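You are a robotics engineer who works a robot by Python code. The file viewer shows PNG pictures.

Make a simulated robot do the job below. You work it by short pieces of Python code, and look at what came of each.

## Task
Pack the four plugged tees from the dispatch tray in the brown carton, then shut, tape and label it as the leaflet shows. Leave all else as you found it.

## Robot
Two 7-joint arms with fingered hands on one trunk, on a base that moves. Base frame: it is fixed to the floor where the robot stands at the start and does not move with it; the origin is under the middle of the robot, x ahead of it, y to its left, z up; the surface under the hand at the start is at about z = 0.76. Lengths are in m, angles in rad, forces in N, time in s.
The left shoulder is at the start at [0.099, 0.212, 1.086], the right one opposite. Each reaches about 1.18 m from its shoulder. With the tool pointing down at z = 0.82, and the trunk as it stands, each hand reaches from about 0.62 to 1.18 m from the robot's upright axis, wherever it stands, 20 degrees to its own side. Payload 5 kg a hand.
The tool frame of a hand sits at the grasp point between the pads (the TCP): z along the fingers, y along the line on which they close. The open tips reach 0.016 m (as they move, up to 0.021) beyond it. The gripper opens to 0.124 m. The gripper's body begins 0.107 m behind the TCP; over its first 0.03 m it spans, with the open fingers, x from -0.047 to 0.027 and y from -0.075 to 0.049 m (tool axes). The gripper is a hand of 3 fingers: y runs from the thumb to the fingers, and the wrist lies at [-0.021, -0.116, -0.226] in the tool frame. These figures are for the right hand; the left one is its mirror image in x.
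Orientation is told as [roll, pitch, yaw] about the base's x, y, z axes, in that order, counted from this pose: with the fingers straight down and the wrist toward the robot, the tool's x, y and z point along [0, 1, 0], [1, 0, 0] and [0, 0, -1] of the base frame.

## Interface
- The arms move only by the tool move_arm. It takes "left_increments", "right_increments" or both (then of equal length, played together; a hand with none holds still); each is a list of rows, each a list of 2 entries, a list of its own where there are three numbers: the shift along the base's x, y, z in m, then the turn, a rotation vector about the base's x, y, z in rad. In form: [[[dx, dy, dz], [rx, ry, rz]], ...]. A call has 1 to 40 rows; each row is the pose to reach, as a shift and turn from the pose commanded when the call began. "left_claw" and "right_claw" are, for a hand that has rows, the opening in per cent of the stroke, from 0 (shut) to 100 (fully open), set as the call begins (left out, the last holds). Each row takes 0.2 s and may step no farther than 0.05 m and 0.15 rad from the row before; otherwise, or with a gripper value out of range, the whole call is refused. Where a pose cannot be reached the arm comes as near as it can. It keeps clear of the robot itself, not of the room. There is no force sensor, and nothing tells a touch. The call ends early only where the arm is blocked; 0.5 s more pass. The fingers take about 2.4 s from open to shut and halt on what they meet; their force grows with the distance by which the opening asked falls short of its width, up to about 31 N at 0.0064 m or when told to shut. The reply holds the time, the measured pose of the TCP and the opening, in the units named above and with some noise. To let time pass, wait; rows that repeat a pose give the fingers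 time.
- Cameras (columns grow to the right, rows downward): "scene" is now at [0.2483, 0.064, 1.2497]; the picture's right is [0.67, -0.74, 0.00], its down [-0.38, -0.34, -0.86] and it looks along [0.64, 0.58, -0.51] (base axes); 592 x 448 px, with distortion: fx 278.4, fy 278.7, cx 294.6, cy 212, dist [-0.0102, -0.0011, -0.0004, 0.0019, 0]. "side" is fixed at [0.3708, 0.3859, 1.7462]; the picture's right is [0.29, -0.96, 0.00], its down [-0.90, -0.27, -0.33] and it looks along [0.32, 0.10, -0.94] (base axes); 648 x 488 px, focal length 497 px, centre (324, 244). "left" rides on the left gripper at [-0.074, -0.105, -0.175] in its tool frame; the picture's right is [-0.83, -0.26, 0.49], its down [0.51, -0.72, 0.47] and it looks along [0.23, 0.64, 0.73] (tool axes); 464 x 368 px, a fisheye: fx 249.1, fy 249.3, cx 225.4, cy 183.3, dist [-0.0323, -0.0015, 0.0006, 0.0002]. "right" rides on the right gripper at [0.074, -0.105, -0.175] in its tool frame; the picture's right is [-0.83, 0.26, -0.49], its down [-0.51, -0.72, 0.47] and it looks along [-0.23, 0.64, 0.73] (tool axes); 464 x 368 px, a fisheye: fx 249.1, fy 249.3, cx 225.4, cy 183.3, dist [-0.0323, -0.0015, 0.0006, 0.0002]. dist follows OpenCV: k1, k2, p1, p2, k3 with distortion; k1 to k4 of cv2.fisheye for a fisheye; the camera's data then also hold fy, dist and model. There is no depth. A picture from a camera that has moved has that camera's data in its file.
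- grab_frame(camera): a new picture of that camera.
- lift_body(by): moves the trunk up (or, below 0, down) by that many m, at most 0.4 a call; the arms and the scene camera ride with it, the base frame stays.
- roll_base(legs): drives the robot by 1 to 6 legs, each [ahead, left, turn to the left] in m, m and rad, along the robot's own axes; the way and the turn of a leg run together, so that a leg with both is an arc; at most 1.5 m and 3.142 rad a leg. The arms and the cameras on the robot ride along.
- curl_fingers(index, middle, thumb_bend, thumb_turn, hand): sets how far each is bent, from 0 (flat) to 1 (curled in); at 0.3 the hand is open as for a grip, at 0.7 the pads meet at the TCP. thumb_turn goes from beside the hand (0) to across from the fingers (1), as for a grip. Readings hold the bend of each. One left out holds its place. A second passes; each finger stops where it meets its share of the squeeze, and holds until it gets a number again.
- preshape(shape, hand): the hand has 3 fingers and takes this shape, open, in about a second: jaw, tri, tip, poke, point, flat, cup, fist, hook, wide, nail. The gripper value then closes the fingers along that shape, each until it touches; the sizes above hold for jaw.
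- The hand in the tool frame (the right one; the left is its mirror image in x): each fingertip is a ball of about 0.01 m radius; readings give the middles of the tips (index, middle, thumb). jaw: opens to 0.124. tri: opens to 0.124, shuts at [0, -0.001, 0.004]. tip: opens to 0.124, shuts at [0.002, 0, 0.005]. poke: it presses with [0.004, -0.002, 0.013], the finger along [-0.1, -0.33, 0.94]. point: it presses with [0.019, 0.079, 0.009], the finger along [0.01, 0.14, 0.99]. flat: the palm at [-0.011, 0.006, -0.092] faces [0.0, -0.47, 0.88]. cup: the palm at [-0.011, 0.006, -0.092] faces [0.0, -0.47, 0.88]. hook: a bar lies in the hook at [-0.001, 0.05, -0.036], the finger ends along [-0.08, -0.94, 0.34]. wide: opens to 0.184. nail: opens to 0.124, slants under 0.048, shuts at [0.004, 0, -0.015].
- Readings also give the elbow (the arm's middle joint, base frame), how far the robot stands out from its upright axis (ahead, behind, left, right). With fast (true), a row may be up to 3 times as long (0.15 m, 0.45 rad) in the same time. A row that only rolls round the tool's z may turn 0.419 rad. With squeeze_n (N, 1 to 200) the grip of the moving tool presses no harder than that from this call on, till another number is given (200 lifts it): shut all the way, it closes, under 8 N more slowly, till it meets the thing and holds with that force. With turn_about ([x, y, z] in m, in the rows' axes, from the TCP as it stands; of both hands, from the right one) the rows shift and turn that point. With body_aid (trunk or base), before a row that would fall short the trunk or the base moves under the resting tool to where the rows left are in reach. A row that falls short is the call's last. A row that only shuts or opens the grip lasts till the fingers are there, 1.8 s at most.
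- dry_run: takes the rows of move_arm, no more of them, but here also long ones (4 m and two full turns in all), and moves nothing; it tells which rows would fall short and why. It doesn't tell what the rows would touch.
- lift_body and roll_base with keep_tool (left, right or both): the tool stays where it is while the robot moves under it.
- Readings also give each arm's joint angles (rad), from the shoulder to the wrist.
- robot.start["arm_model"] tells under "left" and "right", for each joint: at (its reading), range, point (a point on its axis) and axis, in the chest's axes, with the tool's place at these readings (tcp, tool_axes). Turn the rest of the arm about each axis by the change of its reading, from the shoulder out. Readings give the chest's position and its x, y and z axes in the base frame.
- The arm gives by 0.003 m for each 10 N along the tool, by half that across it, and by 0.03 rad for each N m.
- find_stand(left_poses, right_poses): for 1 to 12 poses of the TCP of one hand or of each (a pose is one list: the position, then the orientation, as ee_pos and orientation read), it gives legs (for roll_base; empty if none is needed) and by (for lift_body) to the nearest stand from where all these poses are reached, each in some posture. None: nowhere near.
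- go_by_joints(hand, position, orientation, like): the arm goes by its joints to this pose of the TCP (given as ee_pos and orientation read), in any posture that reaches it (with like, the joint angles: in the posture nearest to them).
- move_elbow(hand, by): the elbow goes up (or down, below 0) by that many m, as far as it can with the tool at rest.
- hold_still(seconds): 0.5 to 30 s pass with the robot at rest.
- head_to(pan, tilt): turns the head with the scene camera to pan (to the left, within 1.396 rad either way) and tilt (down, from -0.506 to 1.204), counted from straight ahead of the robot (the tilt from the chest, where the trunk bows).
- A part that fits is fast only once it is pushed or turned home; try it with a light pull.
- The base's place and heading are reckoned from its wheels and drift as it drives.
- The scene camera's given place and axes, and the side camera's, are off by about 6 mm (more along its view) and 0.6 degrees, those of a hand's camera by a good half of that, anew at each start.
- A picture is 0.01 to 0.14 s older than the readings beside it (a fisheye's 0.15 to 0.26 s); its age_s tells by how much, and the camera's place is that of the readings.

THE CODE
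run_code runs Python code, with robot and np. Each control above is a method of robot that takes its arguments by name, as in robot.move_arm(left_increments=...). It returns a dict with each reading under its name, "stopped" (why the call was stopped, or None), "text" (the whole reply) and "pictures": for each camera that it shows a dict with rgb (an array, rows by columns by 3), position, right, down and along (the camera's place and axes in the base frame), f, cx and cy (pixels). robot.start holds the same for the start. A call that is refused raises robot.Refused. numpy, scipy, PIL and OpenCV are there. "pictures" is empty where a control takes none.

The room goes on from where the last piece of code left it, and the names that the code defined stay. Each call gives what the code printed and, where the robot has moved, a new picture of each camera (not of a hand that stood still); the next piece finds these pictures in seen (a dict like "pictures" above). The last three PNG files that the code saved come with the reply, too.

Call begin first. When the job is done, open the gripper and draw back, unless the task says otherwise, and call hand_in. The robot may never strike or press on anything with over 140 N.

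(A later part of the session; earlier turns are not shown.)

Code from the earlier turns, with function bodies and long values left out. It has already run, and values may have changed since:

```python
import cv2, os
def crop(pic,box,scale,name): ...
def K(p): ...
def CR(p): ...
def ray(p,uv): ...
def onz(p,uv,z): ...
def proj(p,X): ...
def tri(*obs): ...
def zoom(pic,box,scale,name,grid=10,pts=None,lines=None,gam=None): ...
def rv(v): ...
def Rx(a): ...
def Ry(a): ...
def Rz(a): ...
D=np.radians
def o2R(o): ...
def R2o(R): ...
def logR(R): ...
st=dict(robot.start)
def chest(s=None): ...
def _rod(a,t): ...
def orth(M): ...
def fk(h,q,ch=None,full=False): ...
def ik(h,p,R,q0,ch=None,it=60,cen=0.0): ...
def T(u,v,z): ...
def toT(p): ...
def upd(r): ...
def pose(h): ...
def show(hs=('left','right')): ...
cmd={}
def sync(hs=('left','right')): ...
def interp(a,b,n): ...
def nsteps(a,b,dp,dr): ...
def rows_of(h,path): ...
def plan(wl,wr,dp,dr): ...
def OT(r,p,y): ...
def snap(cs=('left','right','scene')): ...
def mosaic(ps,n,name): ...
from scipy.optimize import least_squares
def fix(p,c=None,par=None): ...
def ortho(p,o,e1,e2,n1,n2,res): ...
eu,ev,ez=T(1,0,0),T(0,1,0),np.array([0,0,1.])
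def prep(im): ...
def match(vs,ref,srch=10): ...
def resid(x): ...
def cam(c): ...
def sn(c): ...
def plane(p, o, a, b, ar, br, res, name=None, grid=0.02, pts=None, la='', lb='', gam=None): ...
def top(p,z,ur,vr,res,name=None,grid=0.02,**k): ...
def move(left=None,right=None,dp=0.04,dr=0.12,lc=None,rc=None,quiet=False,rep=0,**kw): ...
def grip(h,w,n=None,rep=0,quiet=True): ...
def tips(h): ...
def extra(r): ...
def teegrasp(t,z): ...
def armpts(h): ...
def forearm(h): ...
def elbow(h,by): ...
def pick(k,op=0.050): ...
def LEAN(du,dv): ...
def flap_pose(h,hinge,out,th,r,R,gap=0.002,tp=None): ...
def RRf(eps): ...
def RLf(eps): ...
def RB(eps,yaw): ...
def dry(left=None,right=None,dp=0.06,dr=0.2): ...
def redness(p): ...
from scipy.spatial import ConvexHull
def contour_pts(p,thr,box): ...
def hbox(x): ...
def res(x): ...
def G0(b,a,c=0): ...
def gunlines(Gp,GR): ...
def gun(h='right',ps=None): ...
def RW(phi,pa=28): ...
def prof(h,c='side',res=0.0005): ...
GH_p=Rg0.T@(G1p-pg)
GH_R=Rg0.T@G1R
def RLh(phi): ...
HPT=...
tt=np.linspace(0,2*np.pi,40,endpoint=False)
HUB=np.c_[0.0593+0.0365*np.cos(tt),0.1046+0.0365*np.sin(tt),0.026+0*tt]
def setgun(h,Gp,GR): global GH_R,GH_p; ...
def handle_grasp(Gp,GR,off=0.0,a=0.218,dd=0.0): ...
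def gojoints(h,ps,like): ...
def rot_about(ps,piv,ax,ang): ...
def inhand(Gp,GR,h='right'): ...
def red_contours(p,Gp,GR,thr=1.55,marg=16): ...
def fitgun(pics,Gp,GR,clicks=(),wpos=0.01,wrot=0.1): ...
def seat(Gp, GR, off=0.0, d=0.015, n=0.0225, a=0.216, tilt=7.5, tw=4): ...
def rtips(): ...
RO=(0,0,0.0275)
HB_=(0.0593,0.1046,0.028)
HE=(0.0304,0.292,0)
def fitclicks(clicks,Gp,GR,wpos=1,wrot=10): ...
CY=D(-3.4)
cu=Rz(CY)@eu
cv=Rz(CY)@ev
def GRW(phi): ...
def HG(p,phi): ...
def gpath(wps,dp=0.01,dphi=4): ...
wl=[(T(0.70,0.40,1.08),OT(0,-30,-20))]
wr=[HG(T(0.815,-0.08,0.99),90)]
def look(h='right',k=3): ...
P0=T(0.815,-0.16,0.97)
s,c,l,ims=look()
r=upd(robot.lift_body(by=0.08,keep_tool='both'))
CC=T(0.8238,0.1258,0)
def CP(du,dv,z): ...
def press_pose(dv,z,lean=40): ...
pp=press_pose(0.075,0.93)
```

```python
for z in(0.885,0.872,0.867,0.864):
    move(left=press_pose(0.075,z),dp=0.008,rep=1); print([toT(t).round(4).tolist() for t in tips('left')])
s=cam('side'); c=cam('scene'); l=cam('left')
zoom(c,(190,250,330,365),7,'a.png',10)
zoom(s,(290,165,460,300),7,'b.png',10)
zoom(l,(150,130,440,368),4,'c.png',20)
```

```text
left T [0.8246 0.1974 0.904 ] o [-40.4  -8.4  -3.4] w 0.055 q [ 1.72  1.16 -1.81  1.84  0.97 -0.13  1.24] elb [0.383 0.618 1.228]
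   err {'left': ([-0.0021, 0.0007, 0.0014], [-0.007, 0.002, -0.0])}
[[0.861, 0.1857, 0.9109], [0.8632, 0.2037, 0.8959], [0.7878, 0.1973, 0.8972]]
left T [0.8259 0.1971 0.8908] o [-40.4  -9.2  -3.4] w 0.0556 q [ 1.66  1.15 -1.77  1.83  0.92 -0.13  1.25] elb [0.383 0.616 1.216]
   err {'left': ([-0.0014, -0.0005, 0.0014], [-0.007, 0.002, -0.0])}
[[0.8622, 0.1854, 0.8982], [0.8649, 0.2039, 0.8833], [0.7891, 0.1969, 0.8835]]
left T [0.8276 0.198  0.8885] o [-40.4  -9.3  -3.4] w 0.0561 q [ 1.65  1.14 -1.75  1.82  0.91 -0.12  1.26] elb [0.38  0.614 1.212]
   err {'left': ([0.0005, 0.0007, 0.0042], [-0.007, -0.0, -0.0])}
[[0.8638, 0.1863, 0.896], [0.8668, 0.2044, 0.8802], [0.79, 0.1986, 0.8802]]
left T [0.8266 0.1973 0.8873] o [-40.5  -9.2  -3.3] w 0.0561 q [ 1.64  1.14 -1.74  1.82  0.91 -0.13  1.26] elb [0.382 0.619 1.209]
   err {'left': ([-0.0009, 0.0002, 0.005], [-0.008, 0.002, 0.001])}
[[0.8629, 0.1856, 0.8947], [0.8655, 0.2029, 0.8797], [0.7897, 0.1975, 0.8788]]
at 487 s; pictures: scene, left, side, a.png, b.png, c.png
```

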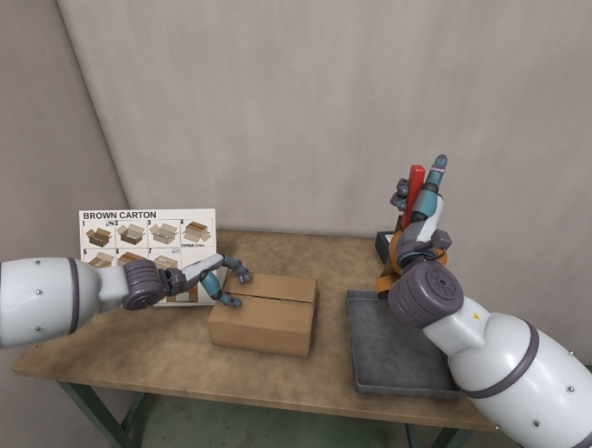

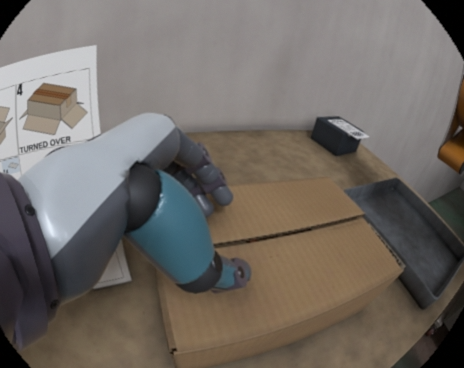

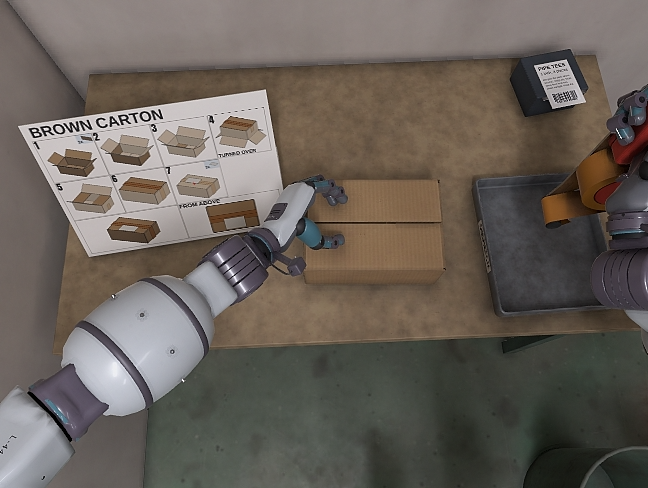

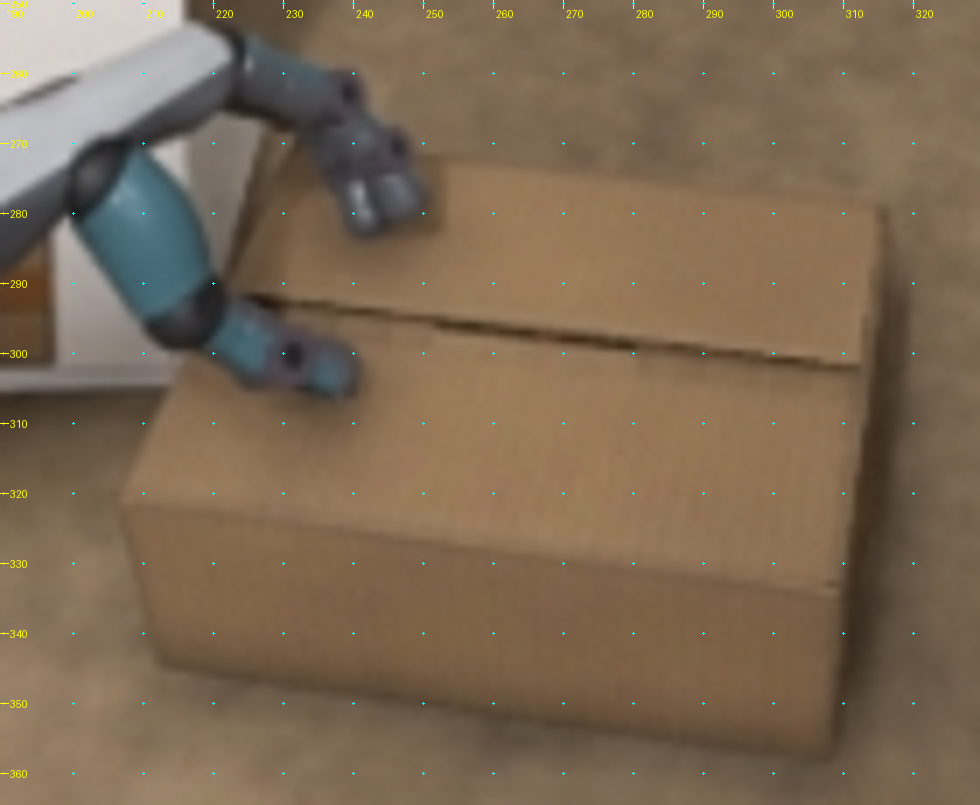

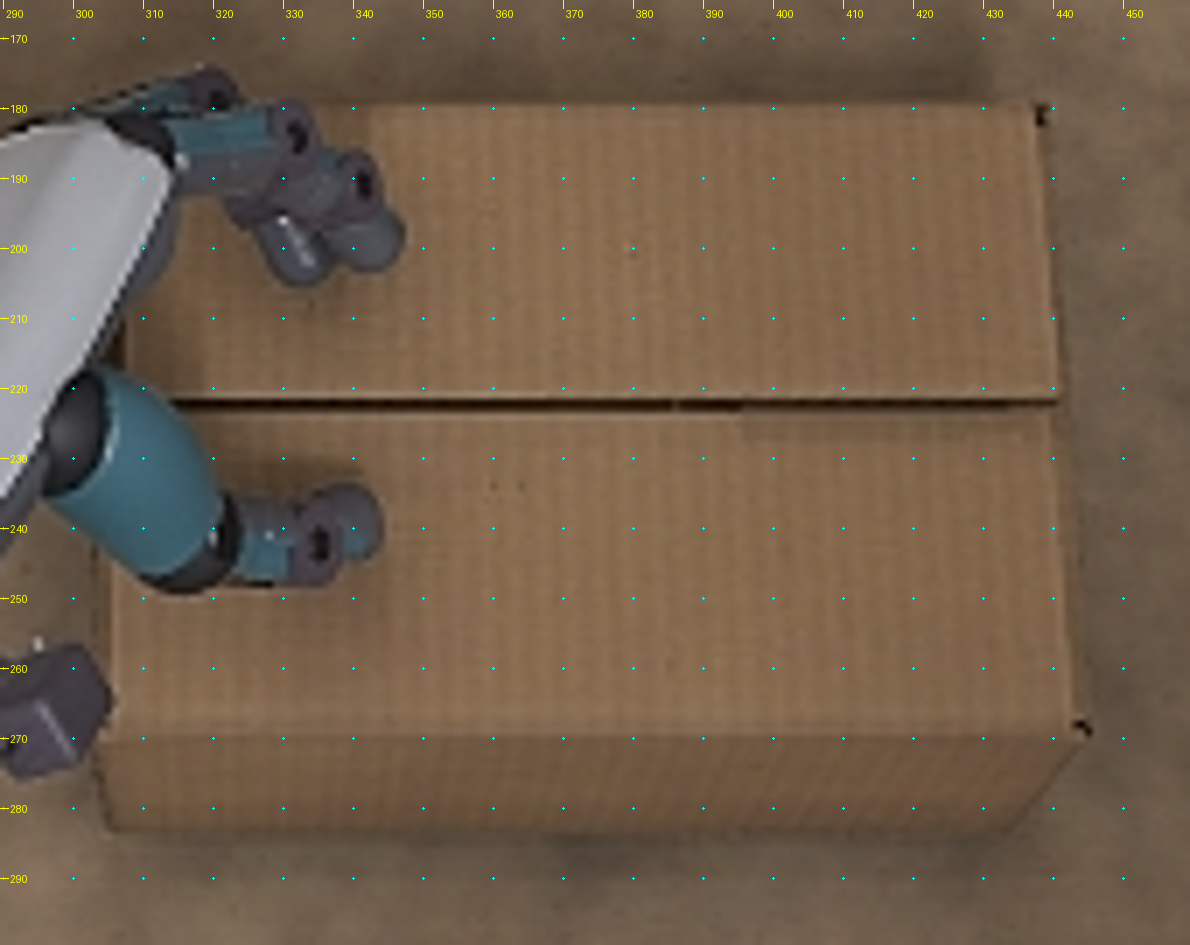

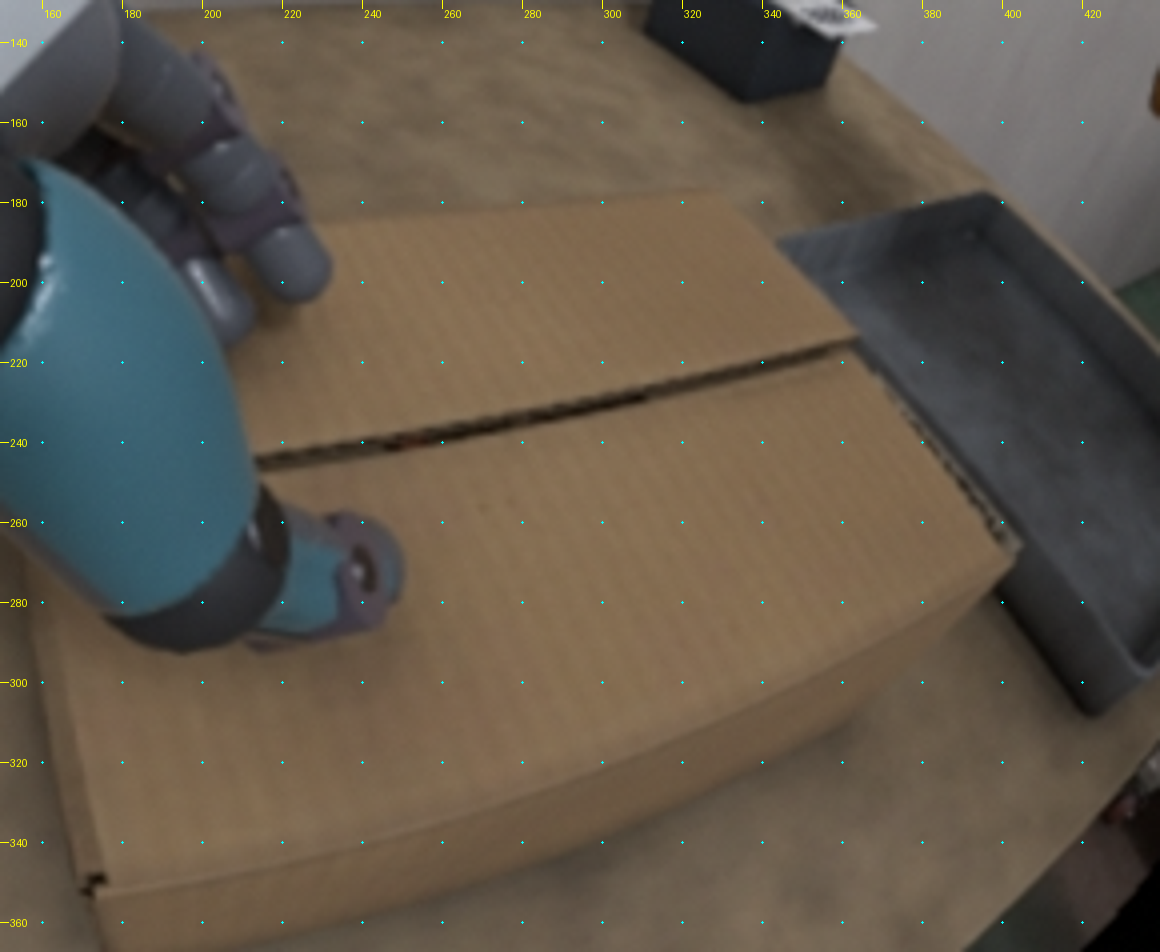

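```python
for n,a in dict(seamR=[(440.3,221.3),(312.3,301.7),(364,214)],FR=[(445,269.5),(309.3,334.5),(405,266)],FL=[(303.7,270.3),(206.7,321),(172,353)],BR=[(438.8,179.3),(316,279),(328,176.5)]).items():
    X,e=tri((s,a[0]),(c,a[1]),(l,a[2])); print(n,toT(X),e)
th=tips('left')[2]
LP=rot_about(cmd['left'],th,cv,2.6)
print([toT(LP[0]+LP[1]@np.array(t)).round(4).tolist() for t in st['left_fingertips']])
move(left=LP,rep=2); print([toT(t).round(4).tolist() for t in tips('left')])
s=cam('side'); c=cam('scene'); l=cam('left')
mosaic([top(s,0.868,(0.71,0.94),(0.28,-0.03),0.0005),top(l,0.868,(0.71,0.94),(0.28,-0.03),0.0005)],2,'a.png')
```

```text
seamR [ 0.8198 -0.0013  0.8657] [0.4, 0.4, 0.6]
FR [0.7251 0.0017 0.8635] [0.4, 0.5, 1.1]
FL [0.7404 0.2642 0.858 ] [0.7, 0.5, 1.9]
BR [ 0.9115 -0.01    0.8589] [0.5, 0.2, 0.3]
[[0.8641, 0.1853, 0.8863], [0.8661, 0.2027, 0.8714], [0.7904, 0.1974, 0.8737]]
left T [0.8275 0.198  0.8862] o [-40.1  -6.7  -3.1] w 0.0549 q [ 1.74  1.13 -1.85  1.81  1.   -0.13  1.22] elb [0.393 0.614 1.227]
   err {'left': ([-0.0001, 0.0009, 0.0056], [-0.002, -0.001, 0.006])}
[[0.8641, 0.1865, 0.892], [0.8676, 0.2045, 0.877], [0.7902, 0.1972, 0.8789]]
at 488 s; pictures: scene, side, a.png
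```

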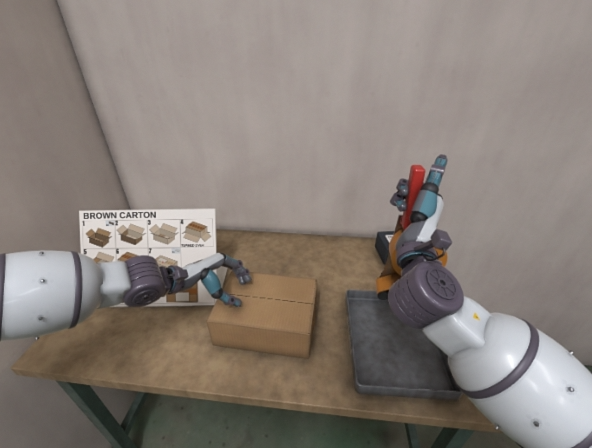

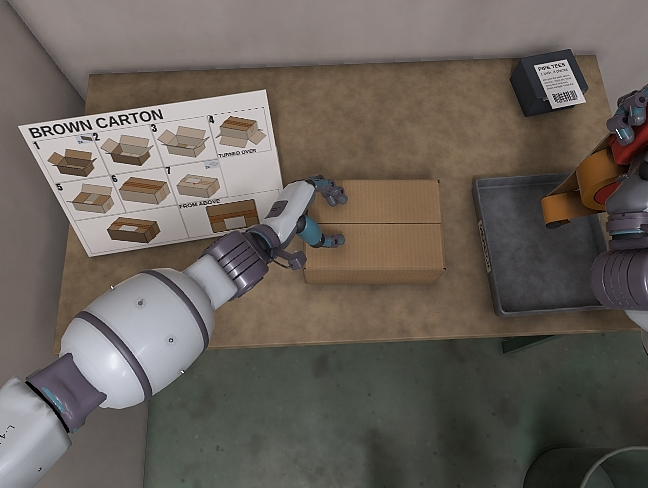

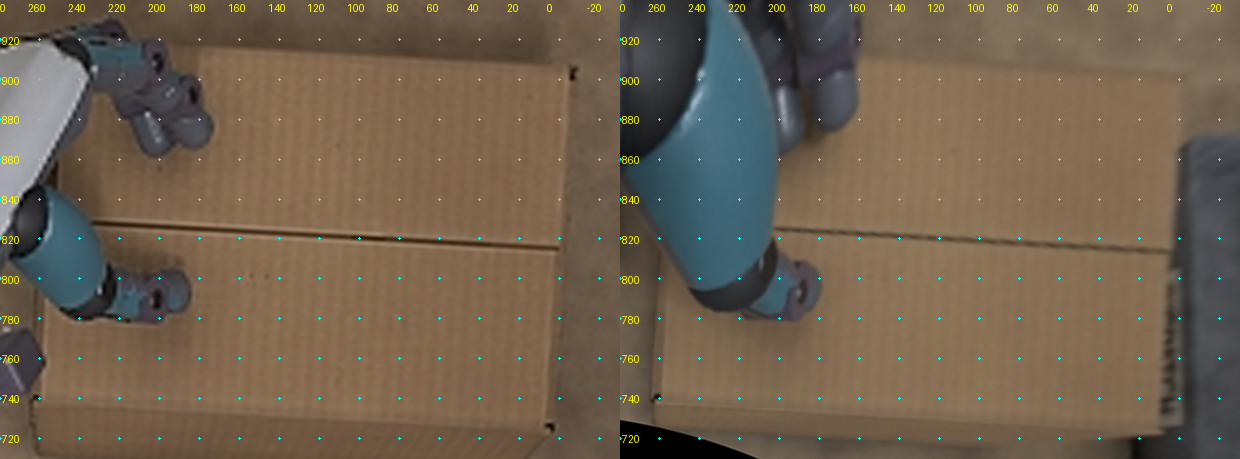

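```python
CY=D(-3.3); cu=Rz(CY)@eu; cv=Rz(CY)@ev; CC=T(0.8235,0.127,0); ZTOP=0.8655
def toC(p): return np.array([(p-CC)@cu,(p-CC)@cv,p[2]])
wr=[HG(CP(0.01,-0.24,0.95),75),HG(CP(0.015,-0.185,0.90),75)]
if dry(right=wr): move(right=wr,dp=0.015,dr=0.05); forearm('right'); rtips()
r=upd(robot.hold_still(seconds=0.7))
s=cam('side'); c=cam('scene'); l=cam('left'); Gp,GR=gun()
def zc(p,X,w,k,name,grid=10,h=None,**kw):
    q=proj(p,X).astype(int); h=h or w
    return zoom(p,(q[0]-w,q[1]-h,q[0]+w,q[1]+h),k,name,grid,**kw)
mid=Gp+GR@np.array([0.03,0.13,0])
zc(s,mid,90,6,'a.png',h=80); zc(c,mid,50,6,'b.png',h=90); zc(l,mid,80,4.5,'c.png',h=110)
```

```text
['every row is in reach']
right T [0.8772 0.0211 1.1336] o [ 99.9 -11.2 -52.5] w 0.0027 q [ 0.8   0.24 -0.69  1.96 -0.92 -0.8   2.61] elb [ 0.365 -0.319  0.864]
   err {'right': ([0.0002, 0.0004, -0.0015], [-0.002, -0.007, 0.001])}
right elbow [ 0.366 -0.319  0.864] bulge [ 0.53  -0.157  0.958] wrist [ 0.642 -0.029  1.054]
  R tips [(0.0099, 0.0045, 0.0389), (-0.0148, -0.0078, 0.0278), (0.069, 0.0622, 0.011)]
at 492 s; pictures: scene, right, side, a.png, b.png, c.png
```

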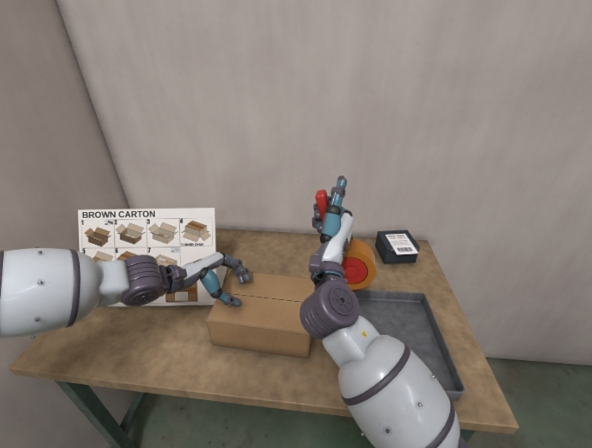

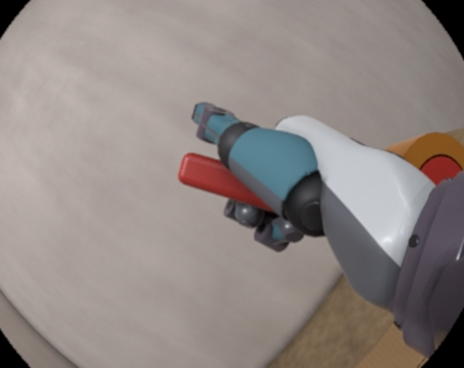

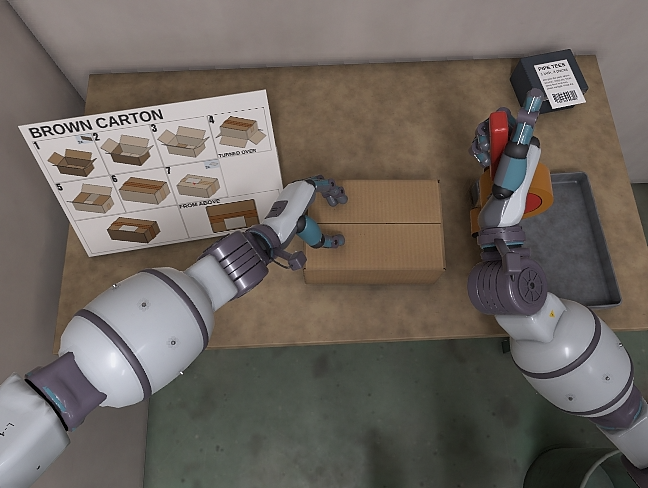

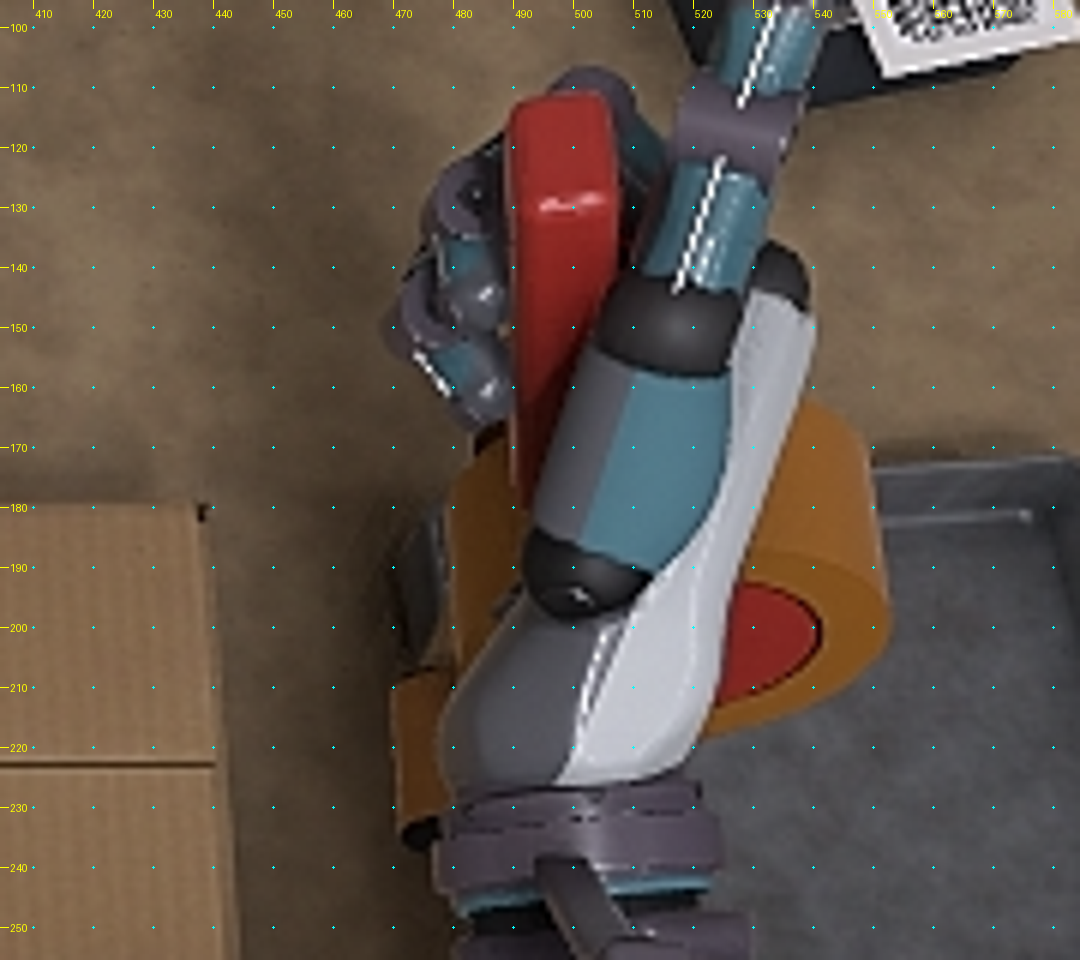

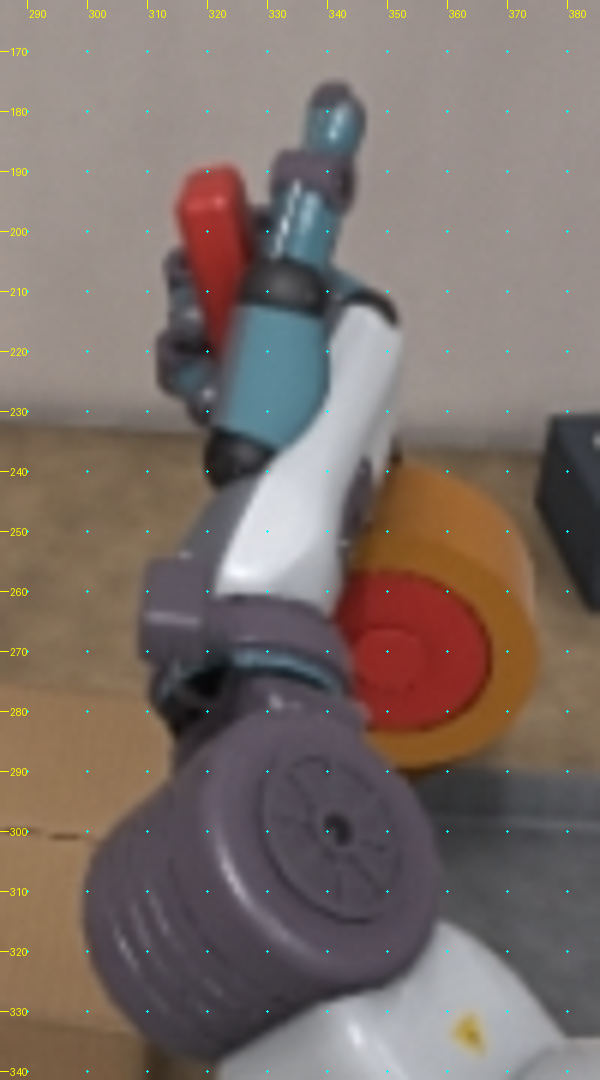

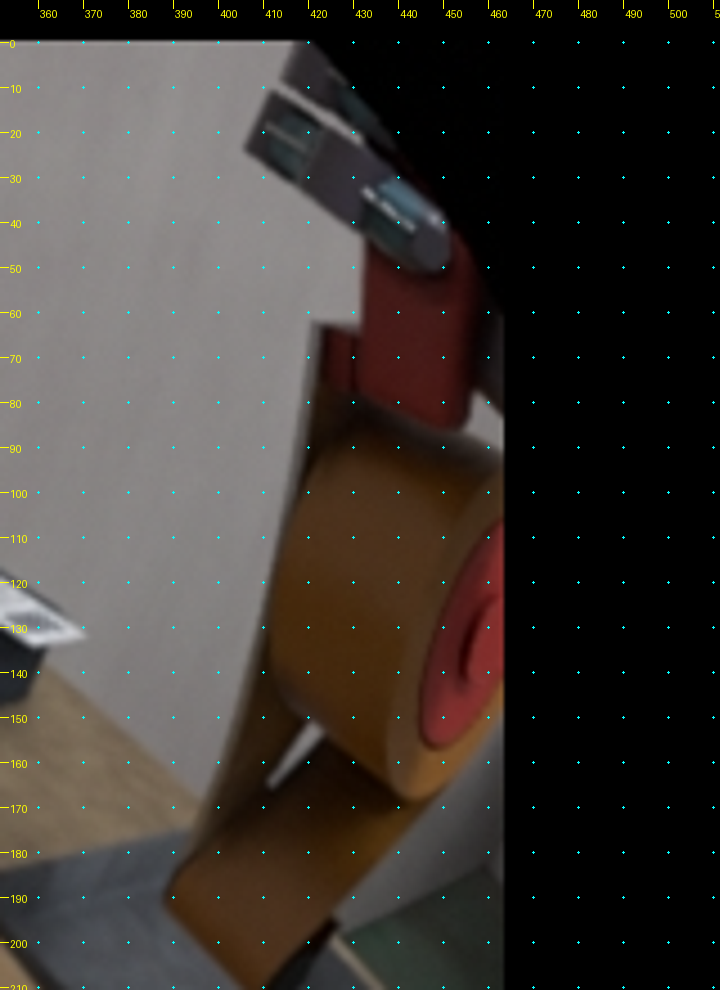

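```python
cl=[(c,HB_,(351.3,271.2)),(c,HE,(320,193)),(s,HE,(497.5,120.5))]
rA=cam('right'); pA=pose('right'); sA,cA,lA=s,c,l
wr=[HG(CP(0.06,-0.29,0.90),86)]
if dry(right=wr): move(right=wr,dp=0.015,dr=0.05); forearm('right'); rtips()
r=upd(robot.hold_still(seconds=0.7))
s=cam('side'); c=cam('scene'); l=cam('left'); rr=cam('right'); Gp,GR=gun()
mid=Gp+GR@np.array([0.03,0.12,0])
zc(s,mid,90,6,'a.png',h=80); zc(c,mid,50,6,'b.png',h=80); zc(l,mid,60,5,'c.png',h=90)
```

```text
['every row is in reach']
right T [ 0.9138 -0.1341  1.1467] o [107.4  -2.8 -53.8] w 0.0027 q [ 0.68  0.22 -0.31  1.96 -0.71 -0.51  2.58] elb [ 0.321 -0.317  0.841]
   err {'right': ([0.0006, -0.001, 0.0003], [0.002, -0.011, -0.008])}
right elbow [ 0.319 -0.319  0.844] bulge [ 0.53  -0.236  0.948] wrist [ 0.679 -0.167  1.053]
  R tips [(0.0099, 0.0045, 0.0389), (-0.0145, -0.008, 0.0265), (0.069, 0.0622, 0.011)]
at 496 s; pictures: scene, right, side, a.png, b.png, c.png
```

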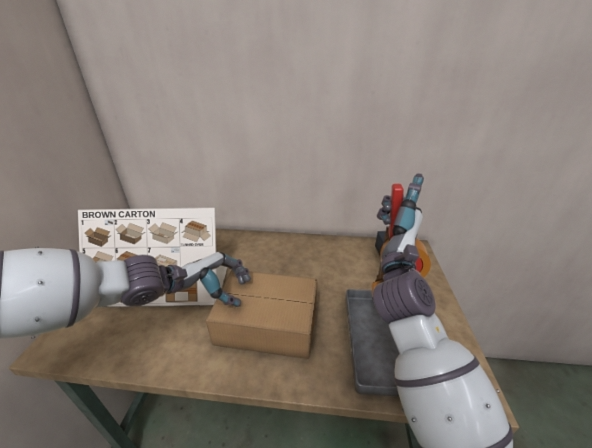

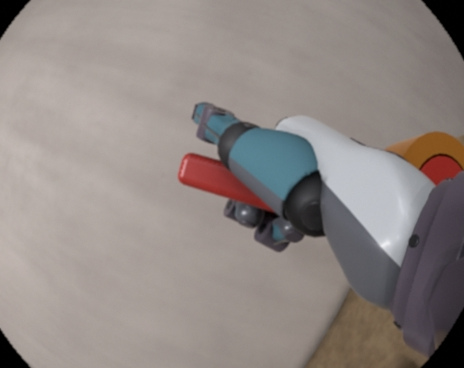

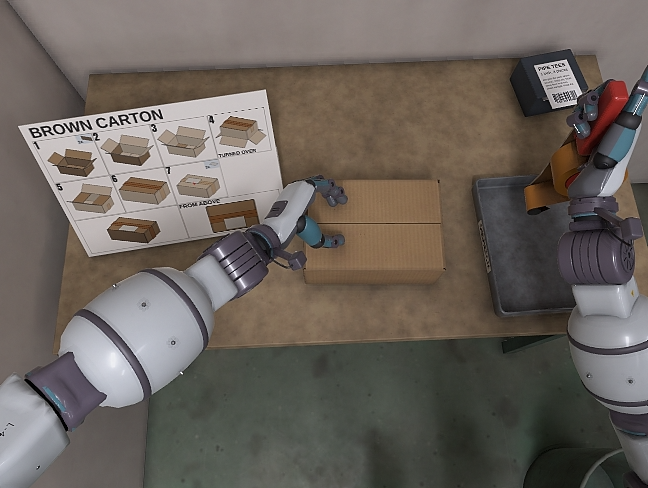

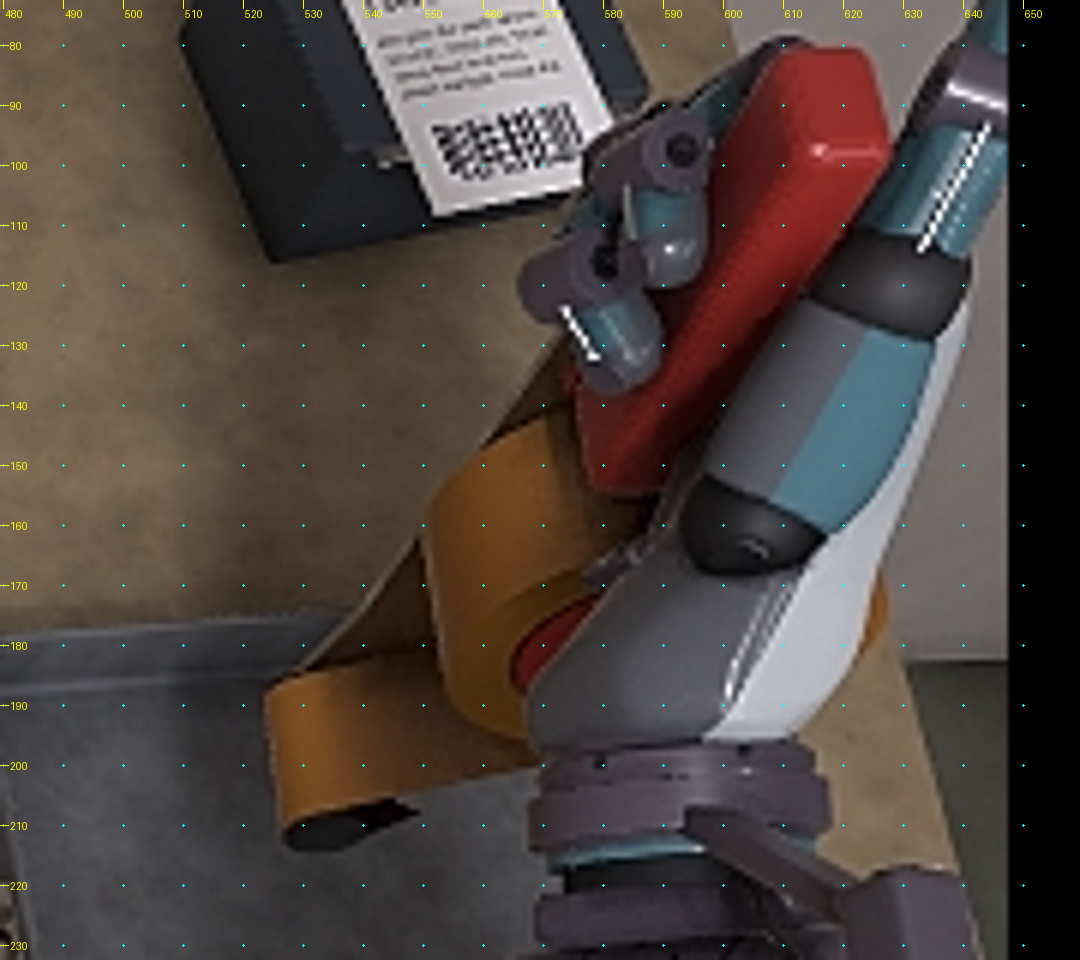

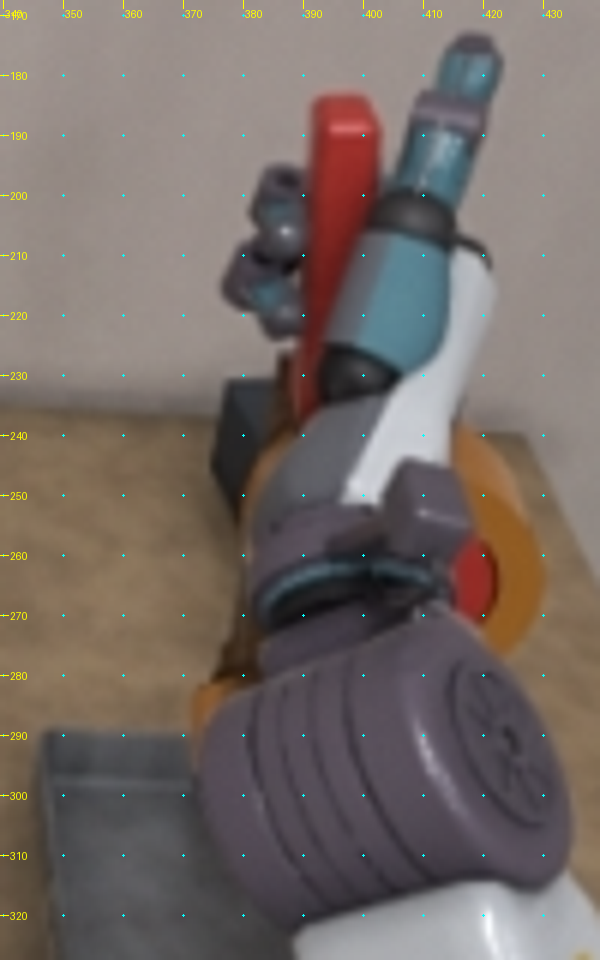

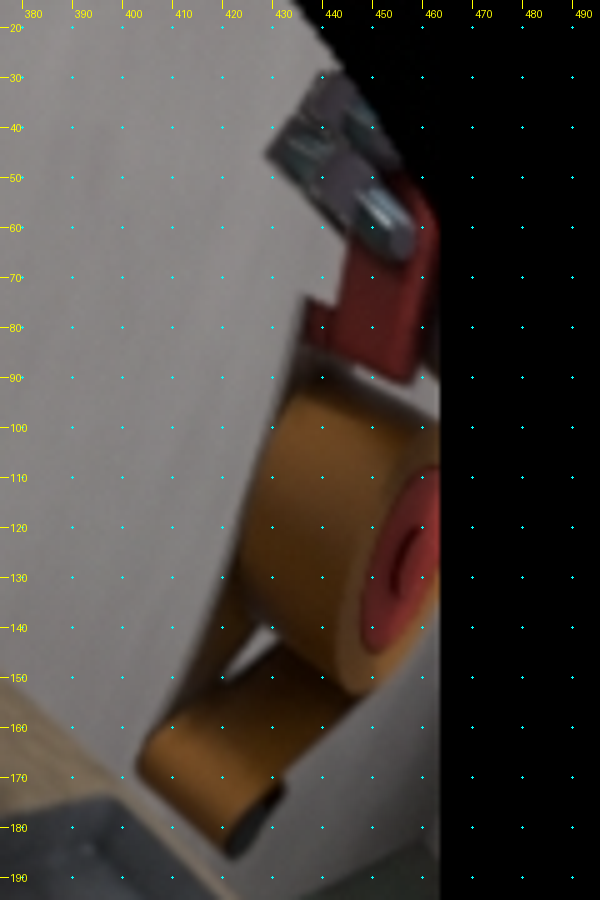

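```python
def fithand(groups):
    def res(x):
        out=[]
        for (p,R),cl in groups:
            Gp_=p+R@(GH_p+x[:3]); GR_=R@GH_R@rv(x[3:])
            out+=[proj(pc,Gp_+GR_@np.array(X))-uv for pc,X,uv in cl]
        return np.concatenate(out)
    so=least_squares(res,np.zeros(6),x_scale=0.01); print('resid',np.linalg.norm(so.fun.reshape(-1,2),axis=1).round(1),'shift',(GH_R.T@so.x[:3]).round(4),np.degrees(so.x[3:]).round(1))
    return GH_p+so.x[:3],GH_R@rv(so.x[3:])
cl2=[(s,RO,(534.5,210.7)),(l,RO,(425.3,179.3)),(l,HB_,(459,126.5)),(s,HE,(618.5,89)),(c,HE,(397,185.7))]
GH_p,GH_R=fithand([(pA,cl),(pose('right'),cl2)])
Gp,GR=gun(); inhand(Gp,GR); print(toC(Gp),toT(GR[:,1]),toT(GR[:,2]))
GA=gun(ps=pA); rref=rr
mosaic([zc(s,mid,80,3,None,None,lines=gunlines(Gp,GR)),zc(l,mid,80,3,None,None,lines=gunlines(Gp,GR)),zoom(rr,(160,100,464,260),3,None,None,lines=gunlines(Gp,GR)).resize((480,253)),zc(sA,GA[0]+GA[1]@[.03,.12,0],80,3,None,None,lines=gunlines(*GA)),zc(lA,GA[0]+GA[1]@[.03,.08,0],80,3,None,None,lines=gunlines(*GA)),zc(cA,GA[0]+GA[1]@[.03,.12,0],80,3,None,None,lines=gunlines(*GA))],3,'a.png')
```

```text
resid [0.8 0.3 0.4 0.7 0.3 0.6 0.4 0.2] shift [ 0.0066 -0.0004  0.0261] [-6.2 -4.4  2.3]
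a 0.18 x -0.0408 d -0.0012 n 0.0021
a 0.218 x -0.0065 d 0.0076 n 0.0160
a 0.26 x 0.0314 d 0.0174 n 0.0313
twist deg 14.4
[ 0.0369 -0.2966  0.8996] [0.1054 0.0959 0.9898] [-0.9846  0.15    0.0903]
at 496 s; pictures: a.png
```

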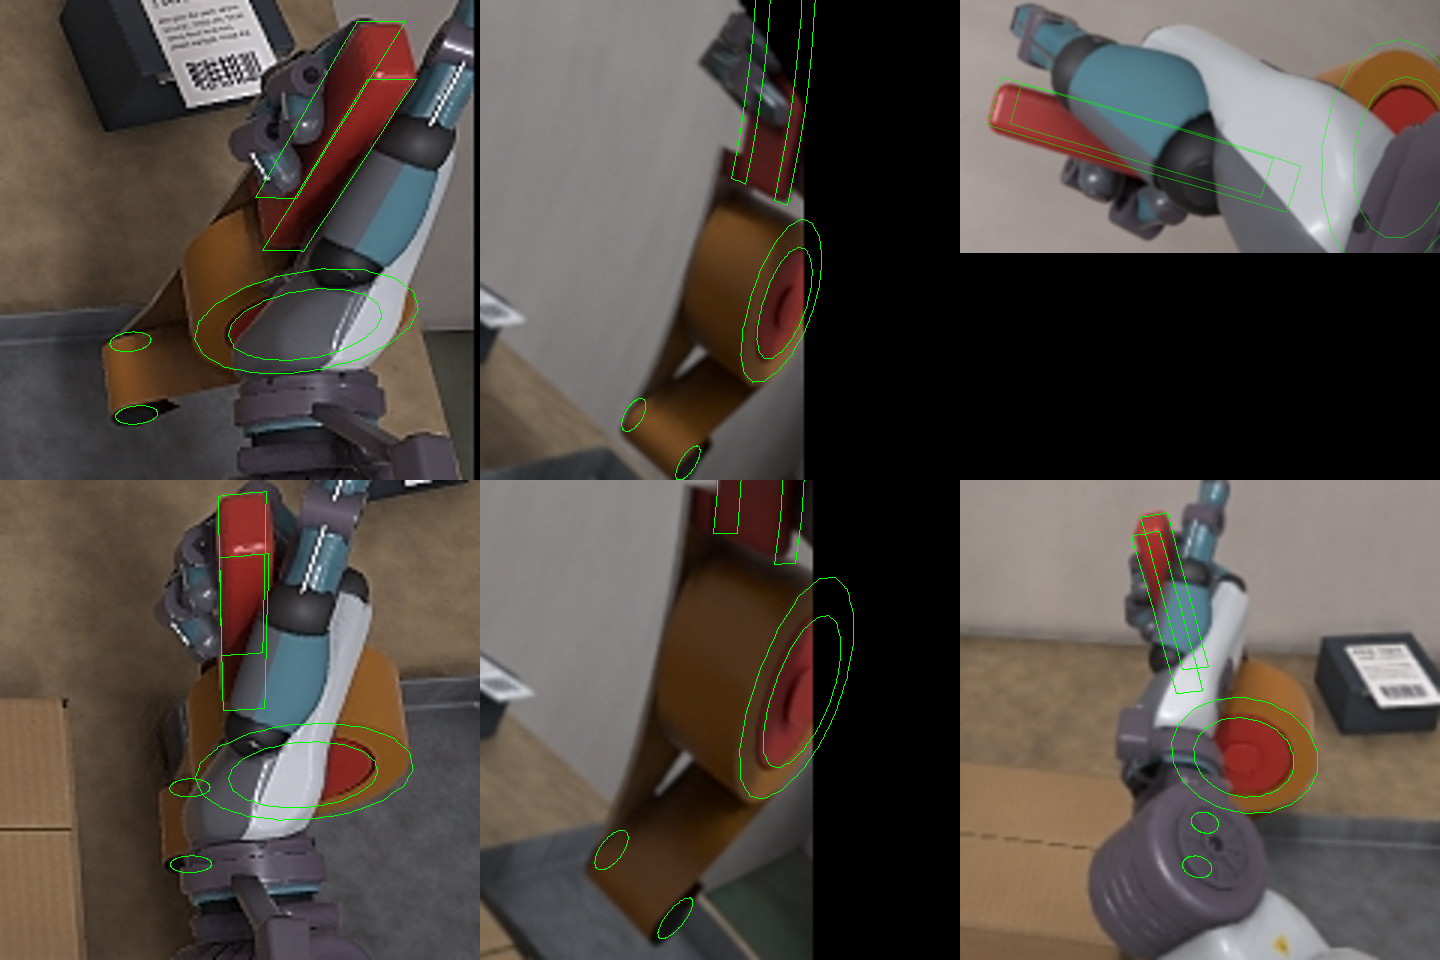

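```python
def cyl(b,a,r,c0,c1): return np.vstack([np.c_[b+r*np.cos(tt),a+r*np.sin(tt),c+0*tt] for c in(c0,c1)])
ROLLER=cyl(0,0,0.0123,-0.024,0.026); ROLL=cyl(0.0593,0.1046,0.054,-0.024,0.025)
def rc_points(p):
    a=cv2.resize(p['rgb'][120:200,380:464].astype(np.float32)+3,None,fx=4,fy=4,interpolation=cv2.INTER_CUBIC)
    o=a[...,2]/a[...,1]<0.72; red=(a[...,0]/a[...,1]>2.1)
    A=[(380+(x+.5)/4-.5,120+np.argmax(o[:,x])/4-.5) for x in range(60,320,20) if o[:,x].any()]
    B=[(380+(x+.5)/4-.5,120+np.argmax(red[:,x])/4-.5) for x in range(190,310,15) if red[:,x].any()]
    return np.array(A),np.array(B)
A_,B_=rc_points(rr); print(A_.round(1).tolist(),B_.round(1).tolist())
hullsB=[(s,ROLLER,[(523.7,189),(525,199),(526.4,208),(533,214.3)]),(s,ROLL,[(550.5,163),(552,175),(553.7,186),(560,194),(555,152),(627.3,174)]),(l,ROLLER,[(403,167.5),(411,176.5),(422,186)]),(rr,ROLL,A_),(rr,HUB,B_),(rr,HPT,[(180,166),(183,183),(188,153.5),(205,157),(205,192)])]
hullsA=[(sA,ROLLER,[(469.5,212),(470.3,222),(471,231)]),(sA,ROLL,[(552.5,198),(549,175),(545,166),(540,215.5),(479.5,178),(480,195)]),(lA,ROLLER,[(388,191),(397,201),(405,209)]),(cA,ROLL,[(375.3,271),(372,252),(362,242),(368,284)])]
def fithand(groups):
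    def res(x,pr=False):
        out=[]
        for (p,R),cl,hl in groups:
            Gp_=p+R@(GH_p+x[:3]); GR_=R@GH_R@rv(x[3:])
            out+=[proj(pc,Gp_+GR_@np.array(X))-uv for pc,X,uv in cl]
            for pc,M,q in hl:
                H=ConvexHull(proj(pc,M@GR_.T+Gp_)); out.append((np.array(q)@H.equations[:,:2].T+H.equations[:,2]).max(1)*(0.4 if pc['cam']=='right' else 1))
        if pr: print([o.round(1).tolist() for o in out])
        return np.concatenate(out)
    so=least_squares(res,np.zeros(6),x_scale=0.01,loss='soft_l1',f_scale=0.7); res(so.x,True); print('shift',(GH_R.T@so.x[:3]).round(4),np.degrees(so.x[3:]).round(1))
    return GH_p+so.x[:3],GH_R@rv(so.x[3:])
GH_p,GH_R=fithand([(pA,cl,hullsA),(pose('right'),cl2,hullsB)])
Gp,GR=gun(); inhand(Gp,GR); print(toC(Gp),toT(GR[:,1]),toT(GR[:,2]))
zoom(rr,(160,100,464,260),4,'a.png',20,lines=gunlines(Gp,GR))
```

```text
[[394.6, 145.5], [399.6, 144.0], [404.6, 142.2], [409.6, 140.8], [414.6, 138.5], [419.6, 136.0], [424.6, 134.0], [429.6, 132.2], [434.6, 131.5], [439.6, 131.8], [444.6, 132.8], [449.6, 135.0], [454.6, 137.5]] [[427.1, 159.0], [430.9, 156.5], [434.6, 154.8], [438.4, 153.8], [442.1, 153.8], [445.9, 154.2], [449.6, 155.8], [453.4, 158.2]]
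[[-1.5, 0.9], [-0.7, 0.1], [-1.0, 0.5], [0.2, -0.1, -0.4], [0.4, -0.2, 0.1, 1.7, -0.5, -0.8], [1.2, 0.5, 0.1], [0.5, -0.4, 0.0, -0.9], [-1.6, 1.3], [-0.7, 0.7], [-1.5, 0.2], [-1.2, -0.2], [-0.5, 0.1], [-0.8, -0.9, -1.2, 0.0], [-1.3, -1.0, -1.0, -0.2, -1.3, 0.6], [-1.0, -0.3, 0.8], [-1.7, -1.8, -1.8, -1.9, -1.6, -1.3, -1.2, -1.0, -1.0, -1.0, -0.9, -0.8, -0.5], [-0.1, -0.2, -0.3, -0.3, -0.4, -0.4, -0.4, -0.4], [1.0, 0.9, -0.2, -0.5, 1.7]]
shift [-0.0047 -0.0003  0.0018] [-0.2  2.1 -0.7]
a 0.18 x -0.0421 d -0.0022 n 0.0042
a 0.218 x -0.0078 d 0.0069 n 0.0177
a 0.26 x 0.0302 d 0.0170 n 0.0326
twist deg 16.5
[ 0.0354 -0.2918  0.8989] [0.1077 0.0834 0.9907] [-0.9886  0.1145  0.0979]
at 496 s; pictures: a.png
```

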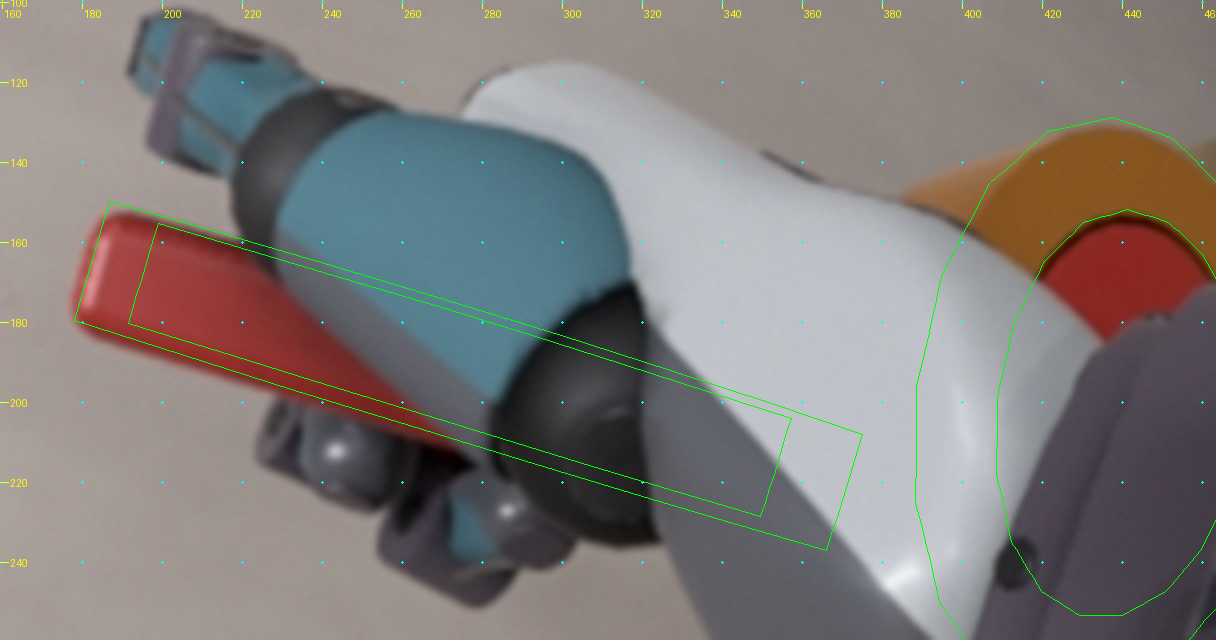

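```python
def slip(p=None,ref=None):
    p=p or cam('right'); ref=ref or rref; out=[]
    for (x0,y0,x1,y1) in[(415,146,456,174),(174,147,215,192)]:
        f=lambda q:(lambda a:np.log(a[...,0]/a[...,1]))(q['rgb'].astype(np.float32)+5)
        k=4; m=14; A=f(ref)[y0:y1,x0:x1]; xa=min(x1+m,464); B=f(p)[y0-m:y1+m,x0-m:xa]
        A=cv2.resize(A,None,fx=k,fy=k,interpolation=cv2.INTER_CUBIC); B=cv2.resize(B,None,fx=k,fy=k,interpolation=cv2.INTER_CUBIC)
        M=cv2.matchTemplate(B,A,cv2.TM_CCOEFF_NORMED); y,x=np.unravel_index(M.argmax(),M.shape)
        out.append((x/k-m,y/k-m))
    return np.array(out)
for nm,dG in dict(b2=(np.array([0.002,0,0]),),a2=(np.array([0,0.002,0]),),c2=(np.array([0,0,0.002]),)).items():
    X=np.array([0.0593+0.0365,0.1046,0.026]); print(nm,proj(rr,Gp+GR@(X+dG[0]))-proj(rr,Gp+GR@X))
def status():
    Gp,GR=gun(); e=toT(logR(pose('right')[1]@cmd['right'][1].T))
    print('roller(rigid)',toC(Gp).round(4),'rot err',e.round(3),'pos err',toT(pose('right')[0]-cmd['right'][0]).round(4),'slip',slip().tolist())
cur=[CP(0,-0.19,0.90),78]
def gmove(*wps,dp=0.006,dphi=2,rep=1):
    global cur
    w=gpath([tuple(cur)]+[(CP(*p),f) for p,f in wps],dp,dphi)
    ok=move(right=w,quiet=True,rep=rep); cur=[CP(*wps[-1][0]),wps[-1][1]]; return ok
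wr=[HG(CP(0,-0.22,0.90),78),HG(*cur)]
full=wr+gpath([tuple(cur),(CP(0,-0.1435,0.812),78),(CP(0,-0.1435,0.878),78),(CP(0,-0.03,0.878),78)],0.05,10)
if dry(right=full):
    move(right=wr,dp=0.015,dr=0.04,quiet=True)
    gmove(((0,-0.17,0.85),78),((0,-0.155,0.812),78),dp=0.01,rep=2); forearm('right'); show(['right']); rtips(); status()
s=cam('side'); c=cam('scene'); l=cam('left'); Gp,GR=gun()
mosaic([zc(p,Gp+[0,0,0.04],60,4,None,None,lines=gunlines(Gp,GR)) for p in(s,c,l)],3,'a.png')
```

```text
b2 [ 0.2705 -2.5305]
a2 [-1.5266 -0.9215]
c2 [ 1.5761 -0.2399]
['every row is in reach']
right elbow [ 0.247 -0.175  0.818] bulge [ 0.471 -0.087  0.879] wrist [ 0.639 -0.021  0.953]
right T [0.8612 0.0376 1.0613] o [107.3 -11.6 -50.2] w 0.0027 q [ 0.52 -0.08 -0.39  1.82 -1.55 -0.28  3.  ] elb [ 0.247 -0.178  0.817]
  R tips [(0.0099, 0.0045, 0.0389), (-0.0143, -0.0081, 0.0268), (0.0674, 0.0637, 0.0101)]
roller(rigid) [ 0.0011 -0.1557  0.814 ] rot err [ 0.    -0.005 -0.   ] pos err [-0.0002 -0.0008  0.0022] slip [[0.5, 0.0], [0.0, -0.25]]
at 502 s; pictures: scene, right, side, a.png
```

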